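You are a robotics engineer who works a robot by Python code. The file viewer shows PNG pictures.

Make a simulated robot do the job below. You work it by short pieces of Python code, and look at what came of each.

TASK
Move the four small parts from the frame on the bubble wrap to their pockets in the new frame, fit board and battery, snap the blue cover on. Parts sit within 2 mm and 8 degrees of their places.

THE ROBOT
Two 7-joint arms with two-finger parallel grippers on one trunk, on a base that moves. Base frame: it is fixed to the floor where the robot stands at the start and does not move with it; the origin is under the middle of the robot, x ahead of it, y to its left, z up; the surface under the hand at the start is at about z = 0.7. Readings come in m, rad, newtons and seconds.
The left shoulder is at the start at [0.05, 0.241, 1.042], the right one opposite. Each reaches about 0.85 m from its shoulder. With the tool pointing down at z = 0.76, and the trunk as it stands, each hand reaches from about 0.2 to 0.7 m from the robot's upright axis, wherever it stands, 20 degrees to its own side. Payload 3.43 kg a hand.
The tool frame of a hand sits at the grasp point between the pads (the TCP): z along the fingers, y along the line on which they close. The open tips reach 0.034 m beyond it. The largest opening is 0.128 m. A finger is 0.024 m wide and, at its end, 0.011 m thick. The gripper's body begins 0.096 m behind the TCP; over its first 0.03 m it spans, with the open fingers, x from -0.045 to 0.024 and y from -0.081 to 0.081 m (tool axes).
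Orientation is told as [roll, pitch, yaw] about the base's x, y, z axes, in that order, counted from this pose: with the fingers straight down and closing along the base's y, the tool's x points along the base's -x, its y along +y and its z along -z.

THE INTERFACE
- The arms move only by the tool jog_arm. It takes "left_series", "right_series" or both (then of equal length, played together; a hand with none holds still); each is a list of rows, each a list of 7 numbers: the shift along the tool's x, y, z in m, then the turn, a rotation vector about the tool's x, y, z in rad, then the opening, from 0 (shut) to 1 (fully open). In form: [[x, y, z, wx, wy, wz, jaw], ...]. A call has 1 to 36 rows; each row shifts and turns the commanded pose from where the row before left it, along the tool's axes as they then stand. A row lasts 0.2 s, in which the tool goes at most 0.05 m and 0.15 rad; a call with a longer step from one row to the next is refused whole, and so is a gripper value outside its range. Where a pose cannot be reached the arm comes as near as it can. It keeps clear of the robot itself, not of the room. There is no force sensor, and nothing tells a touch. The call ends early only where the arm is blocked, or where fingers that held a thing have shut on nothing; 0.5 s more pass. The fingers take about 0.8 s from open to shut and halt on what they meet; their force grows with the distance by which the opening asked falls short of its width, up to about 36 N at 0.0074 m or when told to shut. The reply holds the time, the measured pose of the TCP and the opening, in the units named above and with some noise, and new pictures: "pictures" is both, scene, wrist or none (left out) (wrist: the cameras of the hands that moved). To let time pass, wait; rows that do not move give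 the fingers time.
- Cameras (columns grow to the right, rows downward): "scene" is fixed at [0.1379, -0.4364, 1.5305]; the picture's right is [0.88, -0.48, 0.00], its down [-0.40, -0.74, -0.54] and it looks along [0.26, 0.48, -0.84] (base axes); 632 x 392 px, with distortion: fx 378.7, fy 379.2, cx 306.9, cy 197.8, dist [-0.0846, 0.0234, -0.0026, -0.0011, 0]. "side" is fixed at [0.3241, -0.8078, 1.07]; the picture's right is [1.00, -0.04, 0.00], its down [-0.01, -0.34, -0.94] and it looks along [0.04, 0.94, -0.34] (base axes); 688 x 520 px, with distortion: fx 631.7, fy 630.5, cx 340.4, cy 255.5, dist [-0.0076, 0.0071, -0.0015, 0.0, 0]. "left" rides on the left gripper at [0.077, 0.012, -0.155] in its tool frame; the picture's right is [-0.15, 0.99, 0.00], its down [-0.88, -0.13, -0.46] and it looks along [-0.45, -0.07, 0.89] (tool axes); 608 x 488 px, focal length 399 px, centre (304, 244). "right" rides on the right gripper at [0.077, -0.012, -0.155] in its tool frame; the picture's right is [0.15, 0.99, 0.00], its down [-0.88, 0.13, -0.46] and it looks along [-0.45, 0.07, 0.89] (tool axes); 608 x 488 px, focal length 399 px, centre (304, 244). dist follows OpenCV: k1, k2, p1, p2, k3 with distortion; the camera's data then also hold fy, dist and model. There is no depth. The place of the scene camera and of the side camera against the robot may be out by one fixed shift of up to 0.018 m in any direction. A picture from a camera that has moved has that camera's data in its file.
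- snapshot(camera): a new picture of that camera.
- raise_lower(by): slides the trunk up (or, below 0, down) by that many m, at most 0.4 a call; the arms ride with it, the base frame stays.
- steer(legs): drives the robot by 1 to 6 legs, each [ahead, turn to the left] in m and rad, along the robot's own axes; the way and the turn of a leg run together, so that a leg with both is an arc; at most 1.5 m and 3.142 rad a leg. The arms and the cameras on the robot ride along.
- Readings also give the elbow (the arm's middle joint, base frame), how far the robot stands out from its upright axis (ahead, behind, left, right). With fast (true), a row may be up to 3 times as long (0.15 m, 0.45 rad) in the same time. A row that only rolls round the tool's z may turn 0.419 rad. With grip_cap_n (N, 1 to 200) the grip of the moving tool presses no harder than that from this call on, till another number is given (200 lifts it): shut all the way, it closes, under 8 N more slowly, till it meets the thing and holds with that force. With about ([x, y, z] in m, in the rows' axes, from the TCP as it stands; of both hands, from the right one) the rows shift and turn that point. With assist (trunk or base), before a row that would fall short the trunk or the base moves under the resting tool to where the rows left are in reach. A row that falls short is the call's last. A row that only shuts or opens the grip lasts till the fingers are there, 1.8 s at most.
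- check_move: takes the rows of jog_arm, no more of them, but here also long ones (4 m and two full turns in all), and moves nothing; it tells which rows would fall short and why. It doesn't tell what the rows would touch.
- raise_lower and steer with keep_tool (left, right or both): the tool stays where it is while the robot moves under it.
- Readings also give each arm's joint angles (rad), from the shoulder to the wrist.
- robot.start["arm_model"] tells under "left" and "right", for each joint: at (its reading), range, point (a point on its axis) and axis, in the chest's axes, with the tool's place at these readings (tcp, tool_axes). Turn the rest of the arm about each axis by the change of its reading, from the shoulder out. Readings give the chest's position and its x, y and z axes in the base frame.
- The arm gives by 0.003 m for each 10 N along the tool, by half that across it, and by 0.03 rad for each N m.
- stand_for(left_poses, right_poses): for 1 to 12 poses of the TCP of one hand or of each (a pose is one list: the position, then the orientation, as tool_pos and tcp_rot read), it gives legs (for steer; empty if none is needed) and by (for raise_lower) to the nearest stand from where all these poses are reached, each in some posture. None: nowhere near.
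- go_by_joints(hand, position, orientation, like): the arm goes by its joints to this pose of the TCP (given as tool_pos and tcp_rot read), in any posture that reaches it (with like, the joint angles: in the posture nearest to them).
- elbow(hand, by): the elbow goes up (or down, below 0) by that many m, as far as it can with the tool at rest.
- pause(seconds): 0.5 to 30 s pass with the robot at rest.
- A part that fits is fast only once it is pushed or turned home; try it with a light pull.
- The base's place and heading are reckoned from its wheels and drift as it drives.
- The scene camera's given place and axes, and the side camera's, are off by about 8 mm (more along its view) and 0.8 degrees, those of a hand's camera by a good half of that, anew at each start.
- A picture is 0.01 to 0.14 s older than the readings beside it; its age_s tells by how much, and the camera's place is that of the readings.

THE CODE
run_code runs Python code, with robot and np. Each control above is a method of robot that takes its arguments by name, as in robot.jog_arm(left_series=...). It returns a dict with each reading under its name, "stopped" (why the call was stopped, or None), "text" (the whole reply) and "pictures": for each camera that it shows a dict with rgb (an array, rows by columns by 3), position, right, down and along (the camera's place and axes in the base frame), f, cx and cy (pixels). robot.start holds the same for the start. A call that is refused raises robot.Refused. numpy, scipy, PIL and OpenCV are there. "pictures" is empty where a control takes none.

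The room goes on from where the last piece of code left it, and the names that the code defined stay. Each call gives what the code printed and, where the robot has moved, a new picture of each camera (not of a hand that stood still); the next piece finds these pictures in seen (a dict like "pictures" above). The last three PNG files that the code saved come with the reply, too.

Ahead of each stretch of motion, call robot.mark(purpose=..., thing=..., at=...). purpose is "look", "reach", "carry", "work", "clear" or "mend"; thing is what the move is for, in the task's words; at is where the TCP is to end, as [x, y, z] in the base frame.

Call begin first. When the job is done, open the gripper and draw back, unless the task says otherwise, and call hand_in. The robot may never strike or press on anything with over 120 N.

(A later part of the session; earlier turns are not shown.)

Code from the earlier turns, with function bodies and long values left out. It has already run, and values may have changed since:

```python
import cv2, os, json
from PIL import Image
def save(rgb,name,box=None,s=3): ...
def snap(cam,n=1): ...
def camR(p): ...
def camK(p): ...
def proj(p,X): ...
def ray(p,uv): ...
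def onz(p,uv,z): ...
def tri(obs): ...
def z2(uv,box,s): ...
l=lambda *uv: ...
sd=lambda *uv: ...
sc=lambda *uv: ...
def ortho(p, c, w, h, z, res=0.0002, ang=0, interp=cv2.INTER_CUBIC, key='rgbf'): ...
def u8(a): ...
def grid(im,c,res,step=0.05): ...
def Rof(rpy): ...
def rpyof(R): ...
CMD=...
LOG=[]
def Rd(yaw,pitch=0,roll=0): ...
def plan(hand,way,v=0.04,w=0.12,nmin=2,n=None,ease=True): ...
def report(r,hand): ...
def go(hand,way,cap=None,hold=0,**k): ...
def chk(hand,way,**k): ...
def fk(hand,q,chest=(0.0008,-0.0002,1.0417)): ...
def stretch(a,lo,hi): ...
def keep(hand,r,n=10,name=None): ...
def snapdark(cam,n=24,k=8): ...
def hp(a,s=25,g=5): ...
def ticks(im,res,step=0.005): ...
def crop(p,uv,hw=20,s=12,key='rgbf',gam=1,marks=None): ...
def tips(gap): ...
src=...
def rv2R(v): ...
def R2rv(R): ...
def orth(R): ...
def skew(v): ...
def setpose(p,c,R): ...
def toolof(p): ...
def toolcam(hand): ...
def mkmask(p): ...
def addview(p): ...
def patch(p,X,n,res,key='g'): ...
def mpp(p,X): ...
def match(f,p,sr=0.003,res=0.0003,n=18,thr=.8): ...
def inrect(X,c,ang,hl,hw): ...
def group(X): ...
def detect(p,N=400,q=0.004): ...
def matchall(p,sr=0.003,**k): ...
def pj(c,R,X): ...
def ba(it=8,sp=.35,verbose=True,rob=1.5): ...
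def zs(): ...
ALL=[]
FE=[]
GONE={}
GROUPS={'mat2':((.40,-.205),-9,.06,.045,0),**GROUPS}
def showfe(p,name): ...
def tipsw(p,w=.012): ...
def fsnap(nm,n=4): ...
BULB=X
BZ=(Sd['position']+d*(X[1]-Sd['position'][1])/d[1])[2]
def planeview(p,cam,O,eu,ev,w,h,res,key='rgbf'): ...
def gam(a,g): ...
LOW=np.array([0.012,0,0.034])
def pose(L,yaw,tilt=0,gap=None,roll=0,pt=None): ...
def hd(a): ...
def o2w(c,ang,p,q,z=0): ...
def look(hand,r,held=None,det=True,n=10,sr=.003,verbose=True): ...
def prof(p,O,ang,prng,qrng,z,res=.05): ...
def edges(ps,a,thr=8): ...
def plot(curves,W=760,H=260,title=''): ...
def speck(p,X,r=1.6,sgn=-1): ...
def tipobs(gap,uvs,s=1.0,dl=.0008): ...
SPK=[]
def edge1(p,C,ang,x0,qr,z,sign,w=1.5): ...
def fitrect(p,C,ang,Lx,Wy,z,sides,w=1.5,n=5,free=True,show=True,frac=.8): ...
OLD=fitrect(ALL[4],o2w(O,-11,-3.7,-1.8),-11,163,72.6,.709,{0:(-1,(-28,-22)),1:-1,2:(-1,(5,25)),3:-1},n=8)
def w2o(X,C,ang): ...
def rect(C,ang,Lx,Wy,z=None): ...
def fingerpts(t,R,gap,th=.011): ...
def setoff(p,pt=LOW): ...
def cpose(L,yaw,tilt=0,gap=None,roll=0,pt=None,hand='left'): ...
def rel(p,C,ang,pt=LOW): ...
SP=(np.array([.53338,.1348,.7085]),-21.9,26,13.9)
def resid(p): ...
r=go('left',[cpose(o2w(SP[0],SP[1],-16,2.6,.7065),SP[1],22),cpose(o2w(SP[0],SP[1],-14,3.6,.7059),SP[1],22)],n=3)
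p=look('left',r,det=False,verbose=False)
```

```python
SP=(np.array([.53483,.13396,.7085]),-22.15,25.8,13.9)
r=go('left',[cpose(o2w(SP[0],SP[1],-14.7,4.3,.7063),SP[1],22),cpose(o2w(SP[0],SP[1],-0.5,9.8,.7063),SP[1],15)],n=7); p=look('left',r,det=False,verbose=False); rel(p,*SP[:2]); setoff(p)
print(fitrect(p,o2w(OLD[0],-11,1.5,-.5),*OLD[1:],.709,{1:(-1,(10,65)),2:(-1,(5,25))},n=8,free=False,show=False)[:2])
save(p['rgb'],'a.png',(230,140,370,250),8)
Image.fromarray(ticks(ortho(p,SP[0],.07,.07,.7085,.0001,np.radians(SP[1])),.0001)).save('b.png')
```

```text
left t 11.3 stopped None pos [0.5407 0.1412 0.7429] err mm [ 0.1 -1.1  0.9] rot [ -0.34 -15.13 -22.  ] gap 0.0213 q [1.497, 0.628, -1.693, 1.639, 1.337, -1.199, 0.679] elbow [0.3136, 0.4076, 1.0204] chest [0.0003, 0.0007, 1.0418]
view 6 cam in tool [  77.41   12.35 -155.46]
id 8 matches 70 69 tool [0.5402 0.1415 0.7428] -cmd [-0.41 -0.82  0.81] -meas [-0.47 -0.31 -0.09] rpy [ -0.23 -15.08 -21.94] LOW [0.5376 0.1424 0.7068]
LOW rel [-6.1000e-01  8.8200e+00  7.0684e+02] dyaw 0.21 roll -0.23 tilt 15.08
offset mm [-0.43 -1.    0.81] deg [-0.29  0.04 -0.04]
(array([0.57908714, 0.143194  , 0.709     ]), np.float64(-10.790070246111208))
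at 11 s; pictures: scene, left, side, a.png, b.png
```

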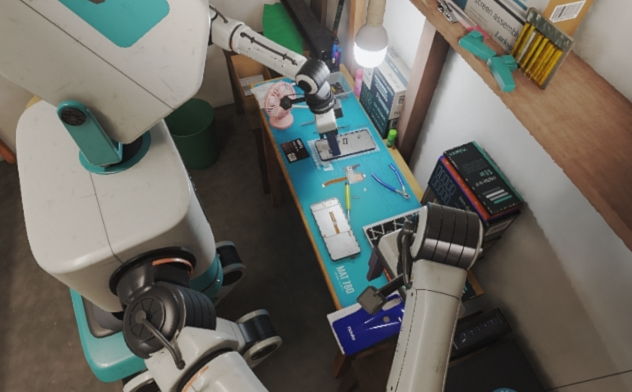

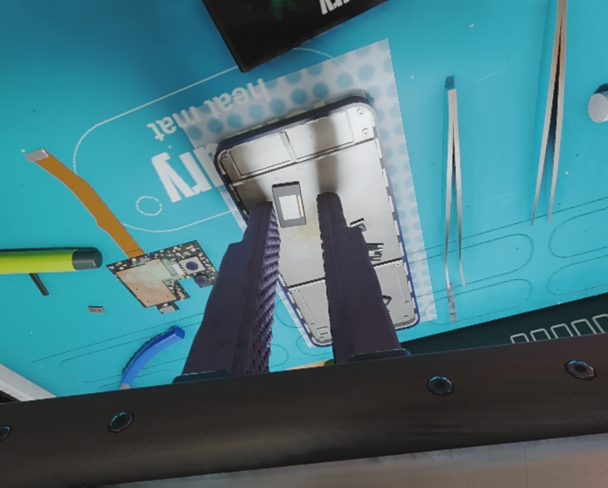

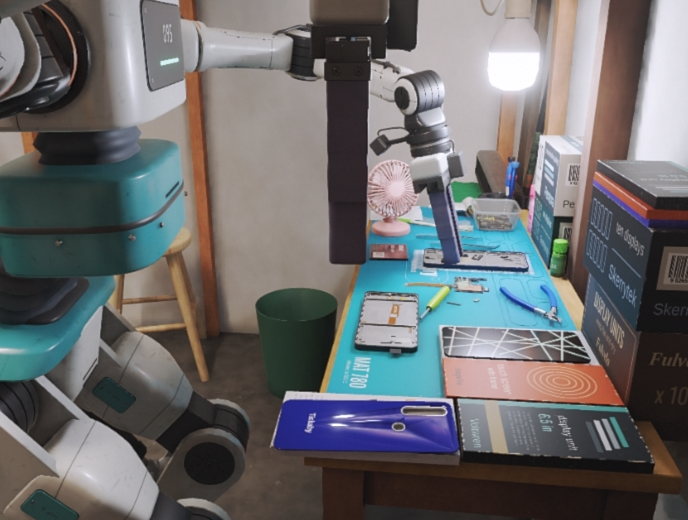

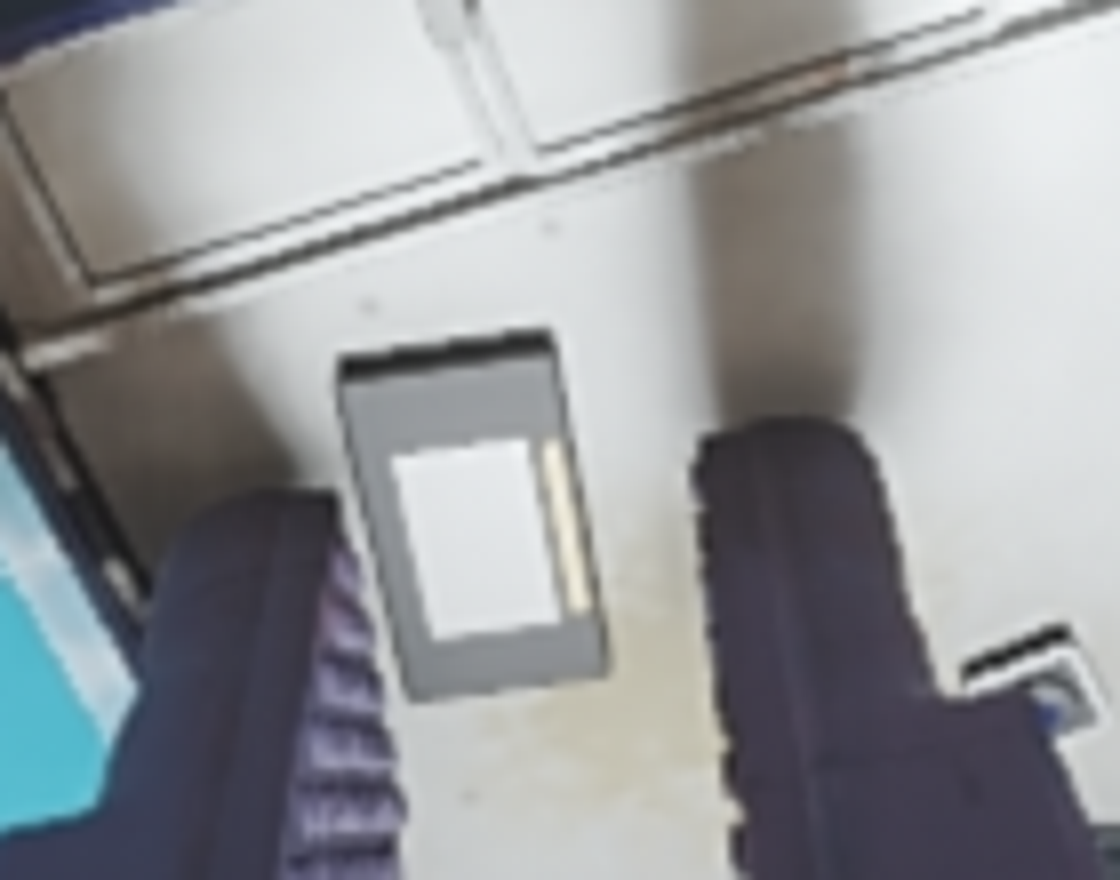

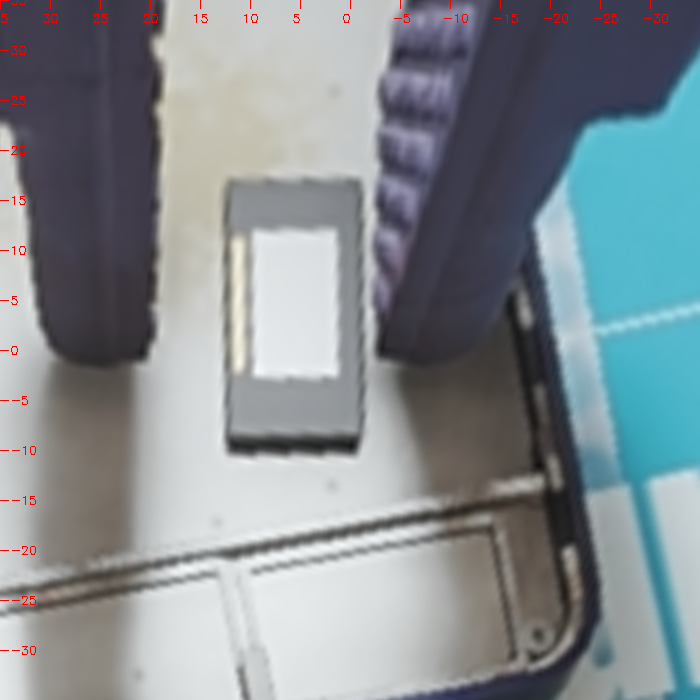

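```python
def run(hand,rows,end,cap=None):
    kw={hand+'_series':rows,'pictures':'wrist'}
    if cap: kw['grip_cap_n']=cap
    r=robot.jog_arm(**kw); CMD[hand]=end; LOG.append((hand,[np.copy(x) for x in end],r)); report(r,hand)
    if r['stopped'] or 'short' in r['text']: print(r['text'])
    return r
def seq(hand,segs,cap=None,check=False):
    """segs: list of (way,kwargs) or a number (gap for a grip-only row)"""
    old=CMD[hand]; rows=[]
    for s in segs:
        if isinstance(s,(int,float)):
            rows.append([0,0,0,0,0,0,s/.128]); CMD[hand]=[CMD[hand][0],CMD[hand][1],s/.128]
        else:
            rr,CMD[hand]=plan(hand,s[0],**s[1]); rows+=rr
    end=CMD[hand]; CMD[hand]=old
    if check:
        t=robot.check_move(**{hand+'_series':rows})['text']; print(len(rows),t)
        if 'every row' not in t or check=='only': return None
    return run(hand,rows,end,cap)
c=CMD['left']
r=seq('left',[([(c[0]+[0,0,-.0007],None,None)],dict(n=1)),0],cap=4)
p=look('left',r,det=False,verbose=False); rel(p,*SP[:2]); setoff(p)
save(p['rgb'],'a.png',(230,140,370,250),8)
G=fitrect(p,o2w(SP[0],SP[1],4.3,8.8),*SP[1:],.7085,{0:(1,(-4,4)),1:(1,(5,11)),2:(1,None,.7055),3:(1,(-11,-5))})
```

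```text
left t 13.1 stopped None pos [0.5406 0.1416 0.7425] err mm [ 0.  -0.7  1.2] rot [ -0.11 -14.84 -22.06] gap 0.0138 q [1.497, 0.625, -1.693, 1.635, 1.337, -1.204, 0.679] elbow [0.31, 0.4052, 1.0191] chest [0.0001, 0.0006, 1.0418]
view 7 cam in tool [  79.14   11.3  -154.03]
id 9 matches 71 71 tool [0.54   0.1419 0.7423] -cmd [-0.61 -0.43  0.98] -meas [ 0.21 -0.03  0.65] rpy [ -0.04 -14.86 -21.95] LOW [0.5373 0.1429 0.7063]
LOW rel [ -1.08   9.22 706.32] dyaw 0.20 roll -0.04 tilt 14.86
offset mm [-0.72 -0.45  0.99] deg [-0.04  0.17 -0.  ]
rect [0.54064 0.1401  0.7085 ] ang -23.33 L 25.64 W 12.26 res 0.09 17
at 13 s; pictures: scene, left, side, a.png
```

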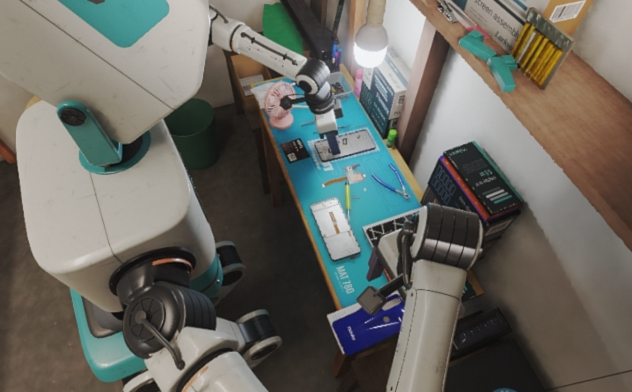

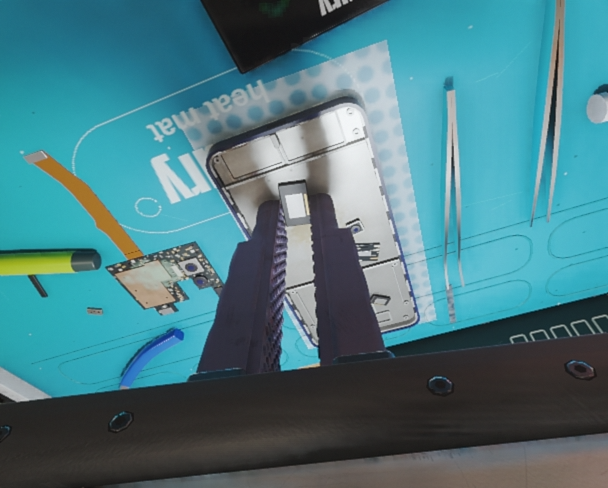

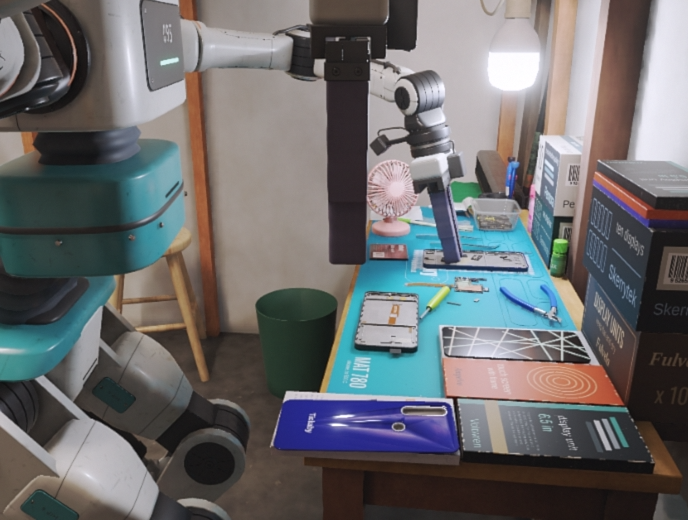

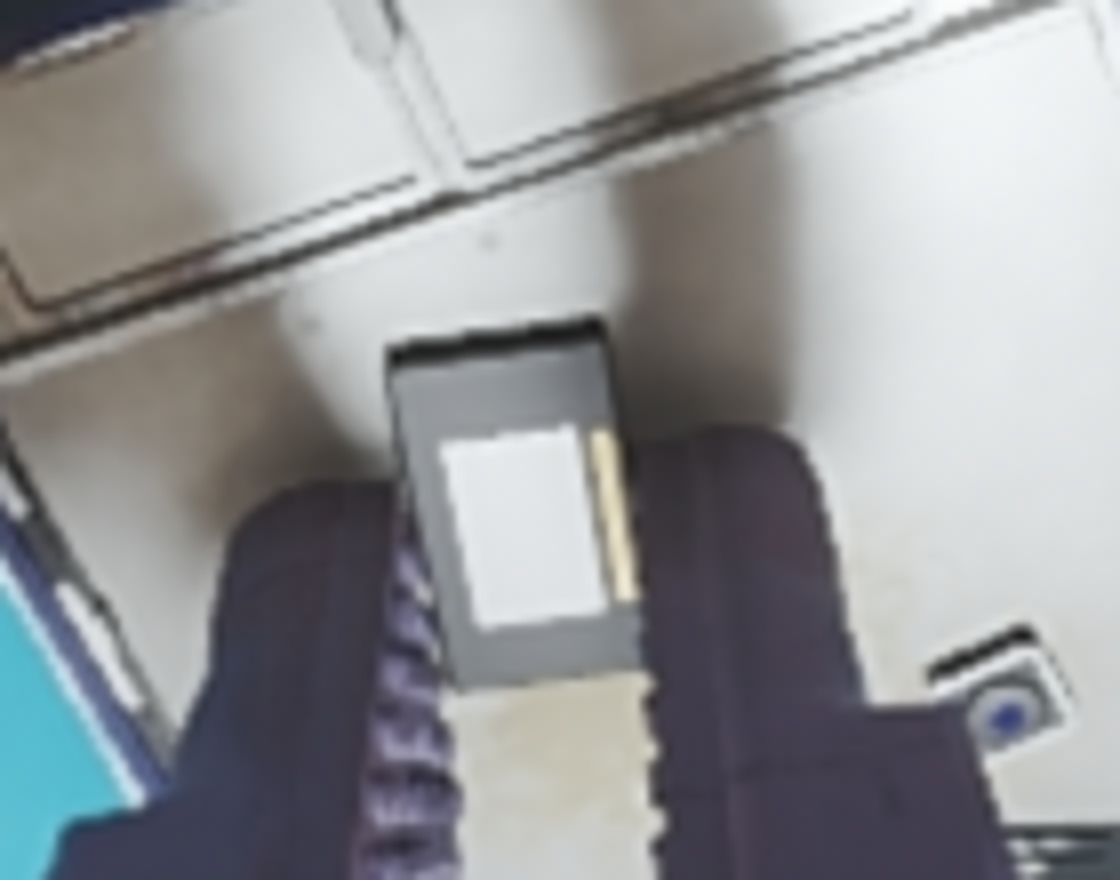

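```python
for q in [ALL[1],ALL[2],ALL[3]]:
    sides={ALL[1]['id']:{0:-1,1:-1,2:-1,3:-1},ALL[2]['id']:{0:-1,1:(-1,(-65,40)),3:(-1,(-20,65))},ALL[3]['id']:{2:-1,1:(-1,(10,65)),3:(-1,(-65,-25))}}[q['id']]
    N_=fitrect(q,(0.420,-0.073),-99,163.2,73.2,.7085,sides,w=2.0,n=10,free=q is ALL[1])
    if q is ALL[1]: NEW=N_
OLD4=fitrect(ALL[4],o2w(OLD[0],-11,0.8,0),-11.25,163.2,73.2,.709,{0:(-1,(-28,-22)),1:-1,3:-1},n=8,free=False)
def view(p,F,P,Q,w,h,z,res=.00006,key='rgbf'): 
    a=ortho(p,o2w(F[0],F[1],P,Q),w/1e3,h/1e3,z,res,np.radians(F[1]),key=key); return a
def tk(im,P,Q,res=.00006,step=5,lines=False):
    im=u8(im.astype(np.float32)-.4).copy(); nv,nu=im.shape[:2]
    for k in range(-130,131):
        u=int(round(nu/2-.5-(k-Q)/1e3/res)); v=int(round(nv/2-.5-(k-P)/1e3/res)); l=9 if k%step==0 else 4
        if 0<=u<nu: cv2.line(im,(u,0),(u,l),(255,0,0),1); k%step==0 and cv2.putText(im,str(k),(u-9,22),0,.4,(255,0,0),1)
        if 0<=v<nv: cv2.line(im,(0,v),(l,v),(255,0,0),1); k%step==0 and cv2.putText(im,str(k),(11,v+4),0,.4,(255,0,0),1)
    return im
Image.fromarray(np.vstack([tk(view(ALL[4],OLD4,-71,0,84,30,.7060),-71,0),tk(view(ALL[5],OLD4,-71,0,84,30,.7060),-71,0),tk(stretch(view(ALL[3],NEW,-71,0,84,30,.7055),40,190),-71,0)])).save('a.png')
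def bulbd(X):
    X=np.atleast_2d(X); r=np.hypot(*(X[:,:2]-BULB[:2]).T)-.027; z=BZ+.010-X[:,2]
    return np.hypot(np.maximum(r,0),np.maximum(z,0))-.011
def clear(hand,rows):
    t,R,_=CMD[hand]; out=[]
    for x in rows:
        t=t+R@x[:3]; R=R@rv2R(x[3:6]); S=np.array([[0,0,-.236,.047],[0,0,-.18,.038],[.08,.012,-.16,.024],[0,.07,-.12,.035],[0,-.07,-.12,.035]]); X=t+S[:,:3]@R.T
        fan=np.linalg.norm(X-[.472,.325,.79],axis=1)-.05-S[:,3]
        out.append(((bulbd(X)-S[:,3]).min(),fan.min(),(t+R@LOW)[2]))
    out=np.array(out); print('bulb mm',(out[:,0]*1e3).round().astype(int).tolist(),'fan',out[:,1].min().round(3),'z',((out[:,2]-.7)*1e3).round().astype(int).tolist())
t,R=toolof(ALL[-1]); L0=t+R@LOW; T=o2w(NEW[0],NEW[1],-72,12.5+4.7,.725); print(L0,T)
w=[cpose(L0+[0,0,.012],-22,15),cpose((.505,.105,.748),-60,13),cpose((.465,.04,.75),-140,13),cpose(T+[0,0,.008],NEW[1]-88,15),cpose(T,NEW[1]-90,15)]
rows,_=plan('left',w,w=.135); clear('left',rows); c_=chk('left',w,w=.135) if False else print(len(rows),robot.check_move(left_series=rows)['text'])
```

```text
rect [ 0.41838 -0.0742   0.7085 ] ang -99.38 L 162.12 W 73.01 res 0.07 40
rect [ 0.41969 -0.07567  0.7085 ] ang -99.81 L 163.20 W 73.20 res 0.48 30
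rect [ 0.41819 -0.07586  0.7085 ] ang -99.39 L 163.20 W 73.20 res 0.30 26
rect [0.5793  0.14362 0.709  ] ang -11.38 L 163.20 W 73.20 res 0.20 24
[0.53730624 0.14291068 0.70631742] [ 0.44708536 -0.00596962  0.725     ]
bulb mm [55, 56, 56, 57, 58, 58, 55, 50, 48, 47, 47, 50, 52, 50, 50, 50, 46, 45, 48, 55, 66, 79, 88, 95, 102, 108, 112, 116, 119] fan 0.064 z [19, 25, 30, 35, 39, 42, 45, 47, 47, 47, 48, 48, 48, 49, 49, 49, 49, 49, 49, 49, 48, 47, 45, 43, 41, 38, 36, 33, 24]
29 every row is in reach
at 13 s; pictures: scene, side, a.png
```

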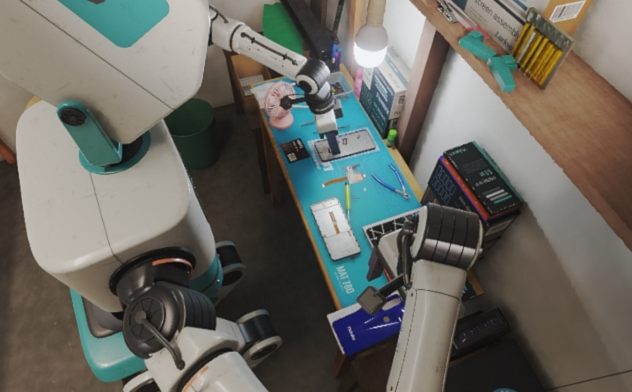

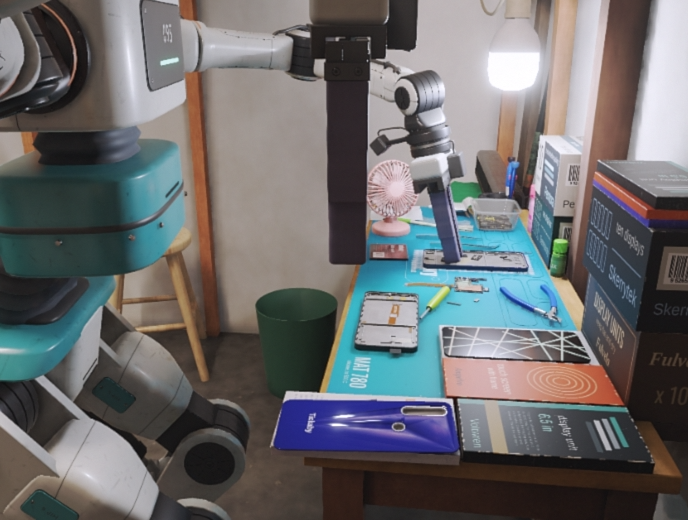

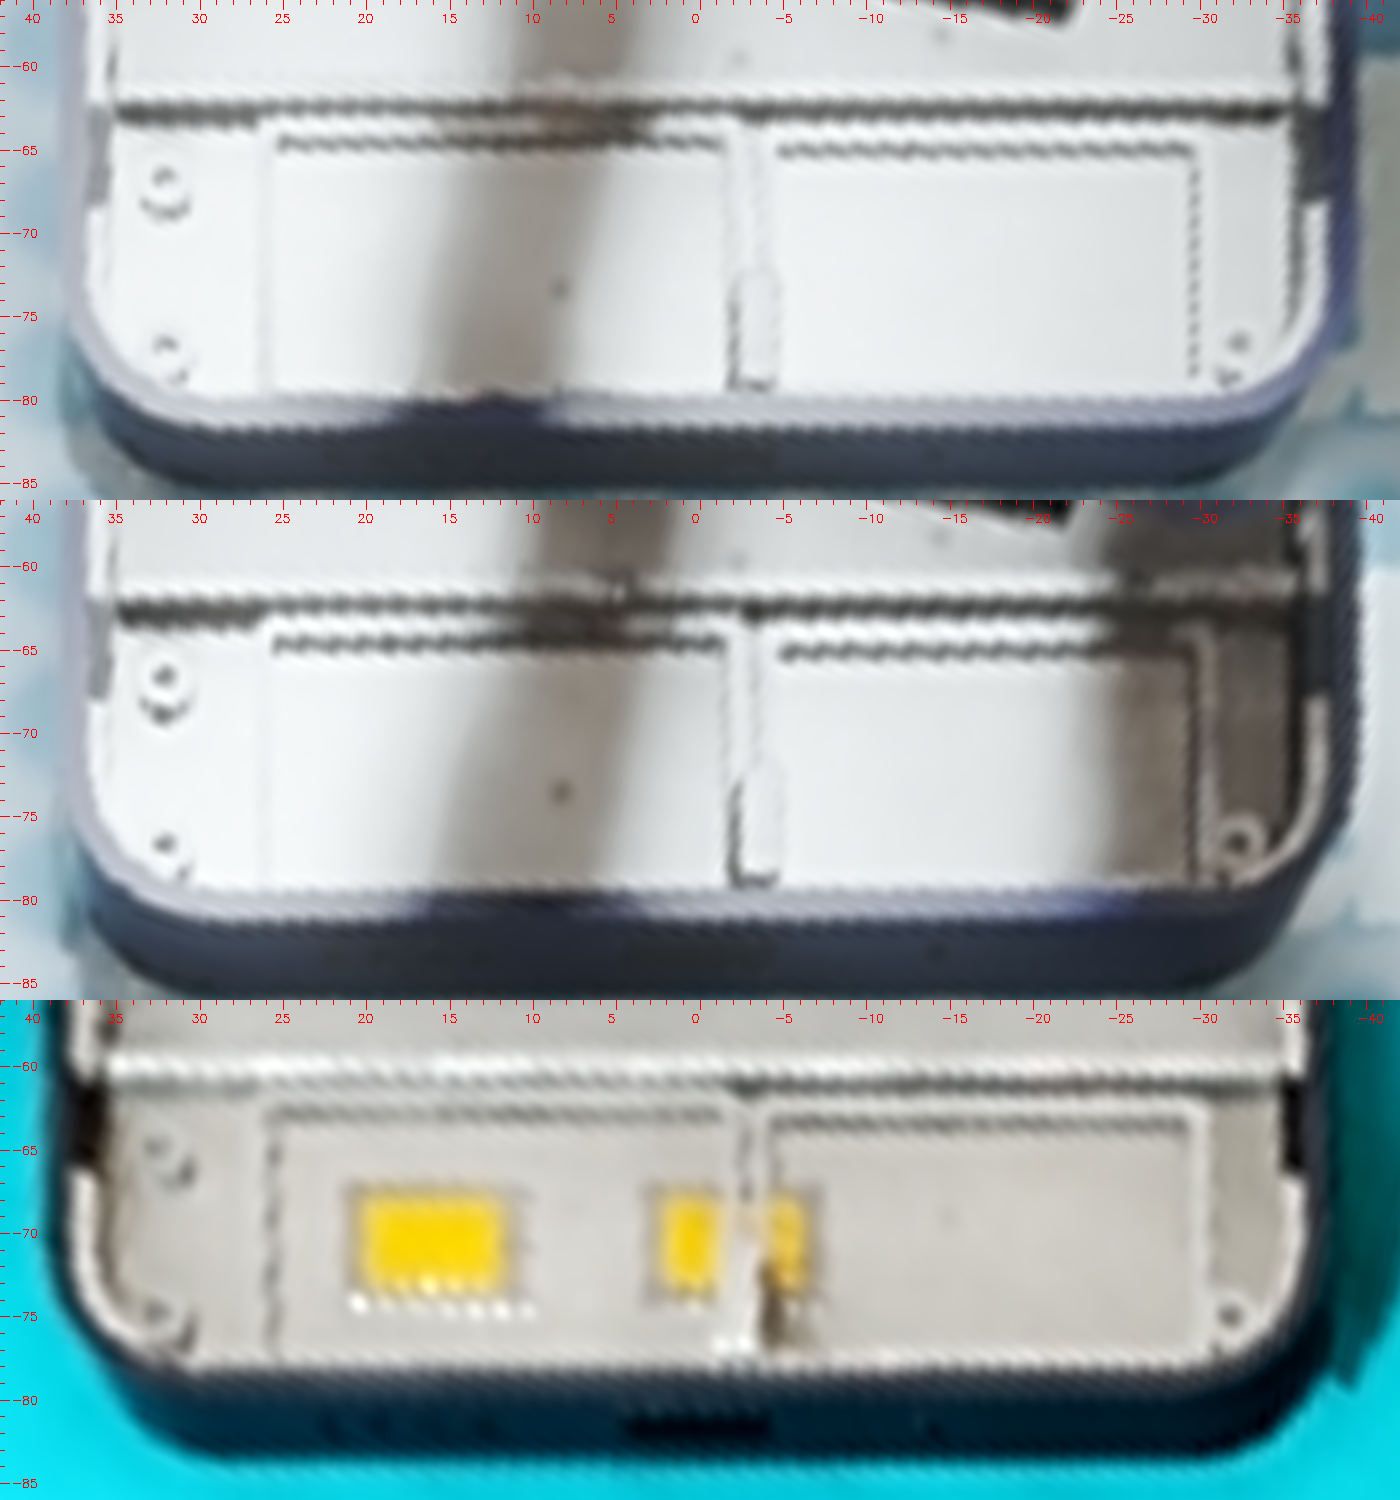

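```python
def box3(C,ang,Lx,Wy,z0,z1): return np.r_[rect(C,ang,Lx,Wy,z0),rect(C,ang,Lx,Wy,z1)]
def totool(p,X): t,R=toolof(p); return (np.array(X)-t)@R
PG=ALL[-1]
HELD=totool(PG,box3(o2w(SP[0],SP[1],3.2,9.2),-22,29,17,.705,.7095))
T=o2w(NEW[0],NEW[1],-72,12+4.3,.725)
w=[cpose(L0+[0,0,.012],-22,15),cpose((.505,.105,.748),-60,13),cpose((.465,.04,.75),-140,13),cpose(T+[0,0,.008],NEW[1]-88,15),cpose(T,NEW[1]-90,15)]
robot.mark(purpose='carry',thing='small part (speaker)',at=(w[-1][0]-[0,0,.015]).round(4).tolist())
r=go('left',w,w=.135,hold=1); p=look('left',r,held=HELD); rel(p,*NEW[:2]); setoff(p); zs()
save(p['rgb'],'a.png',(200,110,400,260),7)
showfe(p,'b.png')
```

```text
left t 19.5 stopped None pos [ 0.4436 -0.0068  0.759 ] err mm [-0.5 -1.9 -0.9] rot [ 6.0000e-02 -1.4840e+01  1.7063e+02] gap 0.0139 q [1.478, 0.084, -1.616, 1.215, 1.717, -1.635, -2.169] elbow [0.3568, 0.2468, 1.0109] chest [0.0002, -0.0001, 1.0425]
view 8 cam in tool [  77.59   10.2  -155.24]
feat 269 obs 956 med px 0.096 p90 0.4
left mount mm [ 3.11  0.94 -1.28] mrad [-12.1   3.6  -3.7] sd [0.34 0.31 0.4  1.17 1.59 1.37]
right mount mm [-1.15 -5.   -7.61] mrad [-8.8  2.7  2.1] sd [0.58 0.53 0.67 1.71 1.97 1.49]
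id 10 matches 27 26 tool [ 0.4442 -0.0063  0.7589] -cmd [ 0.16 -1.31 -1.06] -meas [ 0.28 -0.02 -0.05] rpy [ 1.2000e-01 -1.4860e+01  1.7069e+02] LOW [ 0.447  -0.0068  0.7229]
LOW rel [-71.18  17.29 722.95] dyaw -89.93 roll 0.12 tilt 14.86
offset mm [ 0.12 -1.42 -1.07] deg [-0.18  0.05  0.1 ]
mat2 21 [0.7008 0.7008 0.7009 0.701  0.7011]
new 30 [0.7055 0.7061 0.7069 0.7076 0.7091]
board 19 [0.7035 0.7037 0.7041 0.7046 0.7061]
bat 45 [0.7049 0.7059 0.7069 0.7071 0.7073]
old 26 [0.7026 0.7072 0.7085 0.7097 0.7099]
cover 5 [0.7147 0.7149 0.7153 0.716  0.7166]
box 49 [0.7115 0.7121 0.7132 0.7139 0.7144]
mat 74 [0.7017 0.7023 0.7025 0.7031 0.7085]
at 20 s; pictures: scene, left, side, a.png, b.png
```

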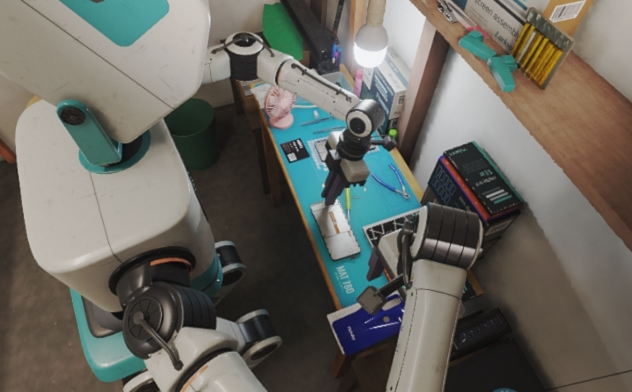

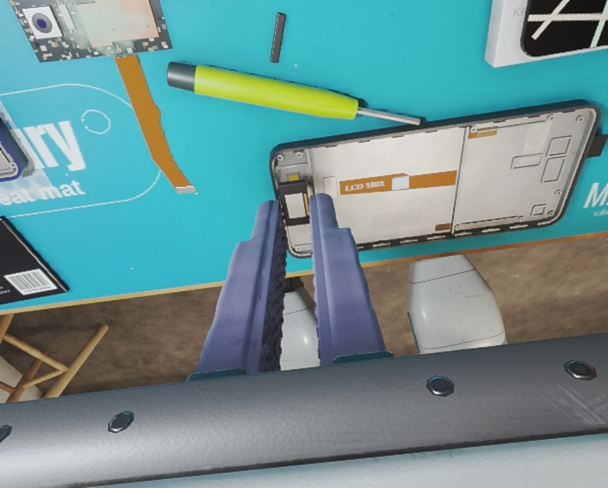

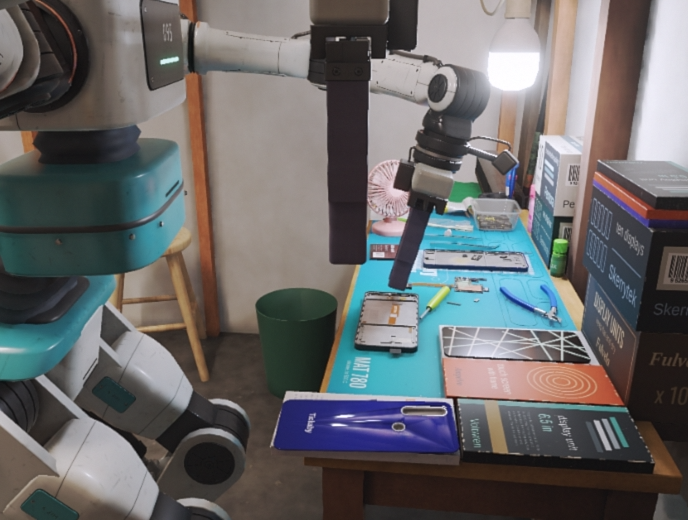

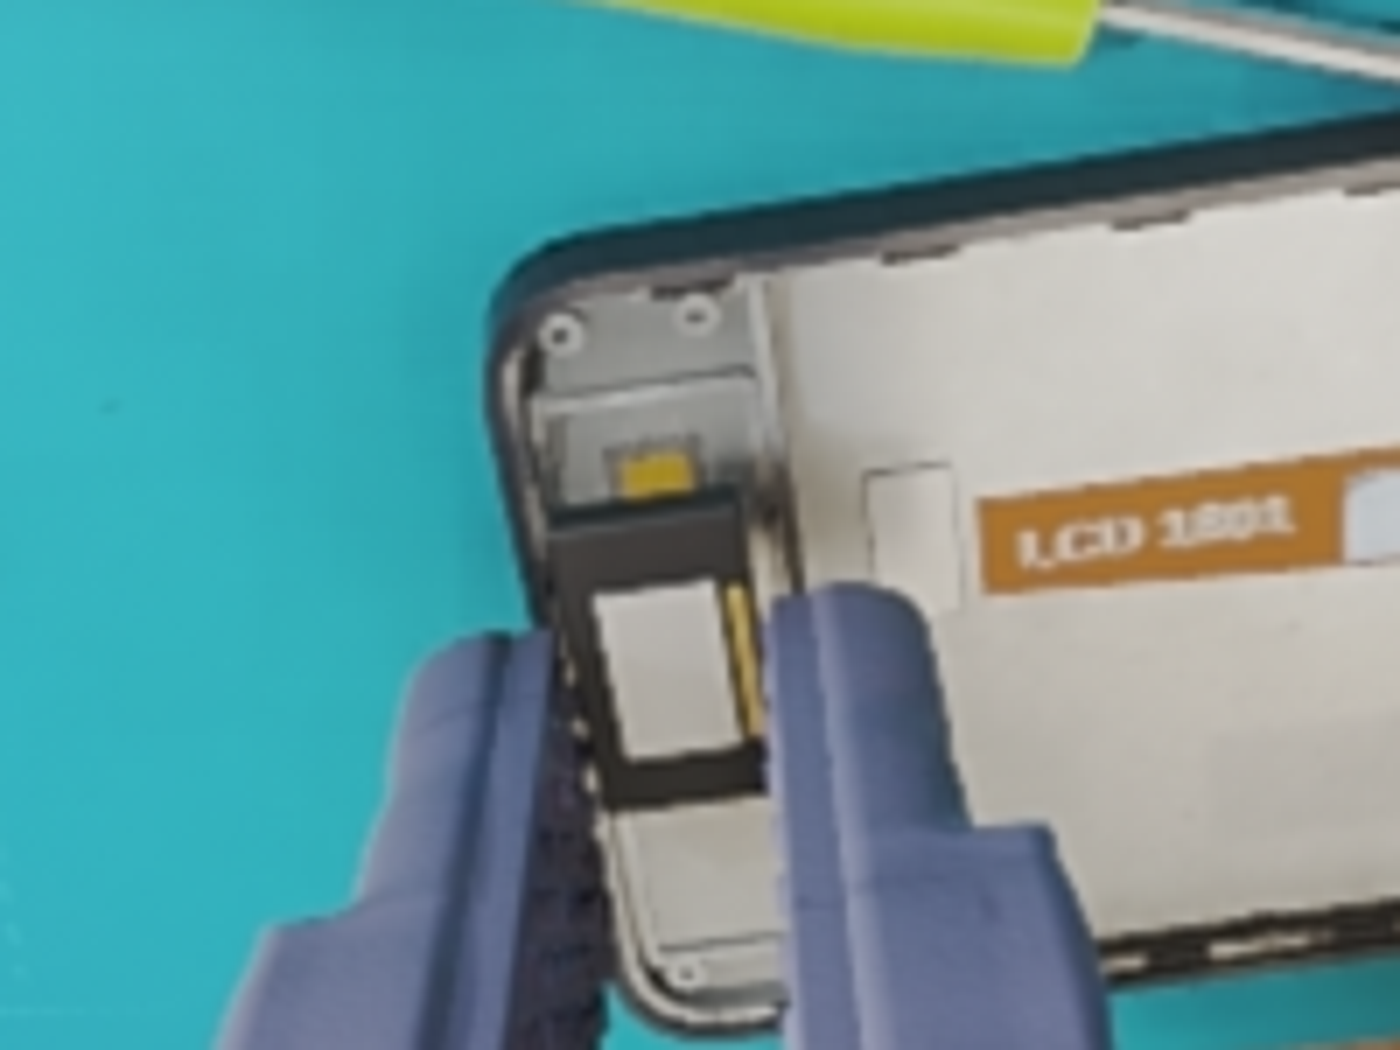

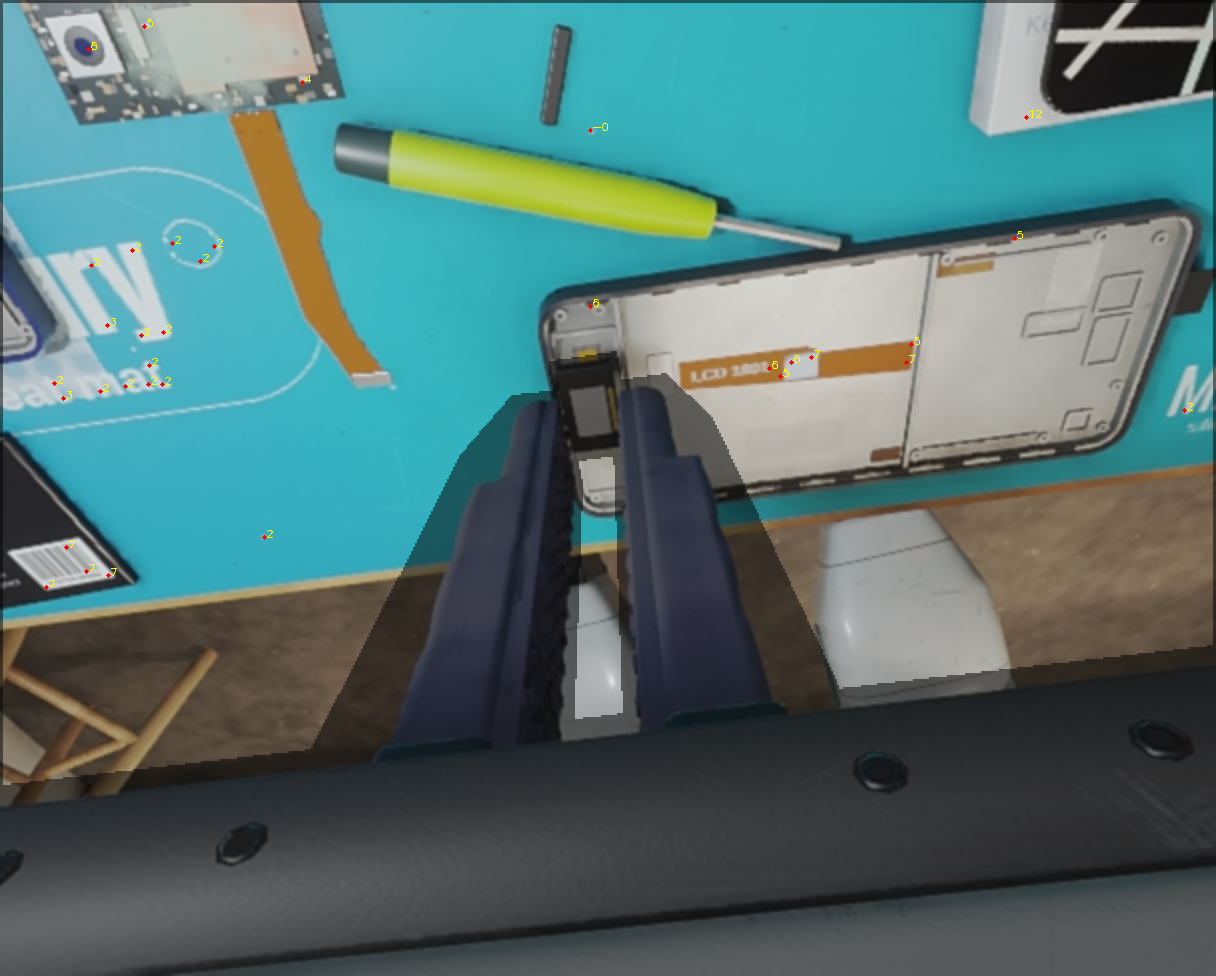

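```python
s2=src[src.index('def ba('):src.index('def zs(')]
s2=s2.replace("N=o+3*len(F);","N=o+3*len(F)+1; global ZM;")
s2=s2.replace("kk=o+3*k; add(np.array([kk+2]),np.array([[1/.01]]),np.array([(f['X'][2]-f['z0'])/.01]) *0)",
 "kk=o+3*k; add(np.array([kk+2]),np.array([[1/.01]]),np.zeros(1))\n            if f['grp'] in('mat','mat2') and abs(f['X'][2]-ZM)<(.002 if f['grp']=='mat2' else .0009):\n                e=f['X'][2]-ZM; w=1/.00025/np.sqrt(1+(e/.0004)**2); add(np.array([kk+2,N-1]),np.array([[w,-w]]),np.array([e*w]))")
s2=s2.replace("d=-np.linalg.solve(H,g)","d=-np.linalg.solve(H,g); ZM+=d[-1]").replace("print('feat'","print('ZM',round(ZM,5),'feat'")
exec(s2); ZM=.7022
for q in ALL: q['mask']=mkmask(q)
print([matchall(q,.0015) for q in ALL]); ba(10); zs()
for q in ALL: print(q['id'],((toolof(q)[0]-q['meas'][0])*1e3).round(2),(R2rv(toolof(q)[1]@q['meas'][1].T)*1e3).round(1))
print('old floor',[tri(o)[0][2].round(5) for o in SPK],'touch LOW',[(toolof(q)[0]+toolof(q)[1]@LOW)[2].round(5) for q in ALL[7:10]])
p=ALL[10]
print([(w2o(f['X'],*NEW[:2]).round(1).tolist(),len(f['obs'])) for f in FE if f['grp']=='new' and len(f['obs'])>2])
Image.fromarray(np.hstack([tk(view(q,NEW,0,0,84,172,ZM+.0035,.00011),0,0,.00011) for q in [p,ALL[3]]])).save('a.png')
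Image.fromarray(np.hstack([crop(q,(294,200),32,11,gam=.7) for q in [PG,p]])).save('b.png')
```

```text
[60, 147, 22, 21, 55, 76, 75, 78, 71, 72, 26]
ZM 0.70238 feat 269 obs 972 med px 0.097 p90 0.39
left mount mm [ 2.97  0.86 -1.32] mrad [-12.5   4.4  -3.5] sd [0.29 0.29 0.38 0.99 1.25 1.27]
right mount mm [-1.18 -5.   -8.12] mrad [-8.9  3.3  2.3] sd [0.57 0.51 0.62 1.62 1.91 1.46]
mat2 21 [0.7024 0.7024 0.7024 0.7024 0.7024]
new 31 [0.7053 0.7062 0.7079 0.7087 0.709 ]
board 19 [0.7032 0.7033 0.7038 0.7044 0.7059]
bat 47 [0.7049 0.7059 0.7068 0.7071 0.7073]
old 25 [0.7024 0.707  0.7084 0.7095 0.7098]
cover 5 [0.7161 0.7162 0.7166 0.7174 0.718 ]
box 49 [0.7126 0.7134 0.7143 0.7152 0.7156]
mat 72 [0.7023 0.7023 0.7024 0.7024 0.7083]
0 [ 0.28 -0.16  0.28] [-1.1 -0.7 -0.5]
1 [ 0.14 -0.14 -0.21] [-0.1  0.2  0.3]
2 [-0.12  0.23  0.32] [ 0.9  0.1 -0.5]
3 [-0.31 -0.19 -0.22] [ 0.6  0.7 -0.2]
4 [ 0.25 -0.   -0.11] [-0.1  0.4  0.1]
5 [-0.16 -0.18 -0.29] [0.1 0.6 0.4]
6 [ 0.23  0.71 -0.09] [-0.6 -0.8 -0.3]
7 [0.02 0.02 0.09] [-0.   0.2 -0.7]
8 [-0.66 -0.24 -0.33] [ 0.4 -0.   0.6]
9 [0.09 0.03 0.54] [ 0.5 -0.6  1.1]
10 [ 0.24 -0.08  0.03] [-0.5 -0.1  0.3]
old floor [np.float64(0.70594), np.float64(0.70602), np.float64(0.70597), np.float64(0.70558), np.float64(0.70598)] touch LOW [np.float64(0.706), np.float64(0.70659), np.float64(0.7062)]
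[([-64.5, 34.7, 708.8], 3), ([-16.6, 6.7, 706.3], 3), ([-78.3, -5.8, 709.1], 3), ([-11.1, 7.6, 706.7], 3), ([-22.3, 5.2, 705.8], 3), ([-76.7, -0.5, 709.7], 3), ([13.9, 0.9, 708.0], 3), ([-19.0, 1.7, 705.5], 4), ([-67.9, 32.7, 707.4], 3)]
at 20 s; pictures: a.png, b.png
```

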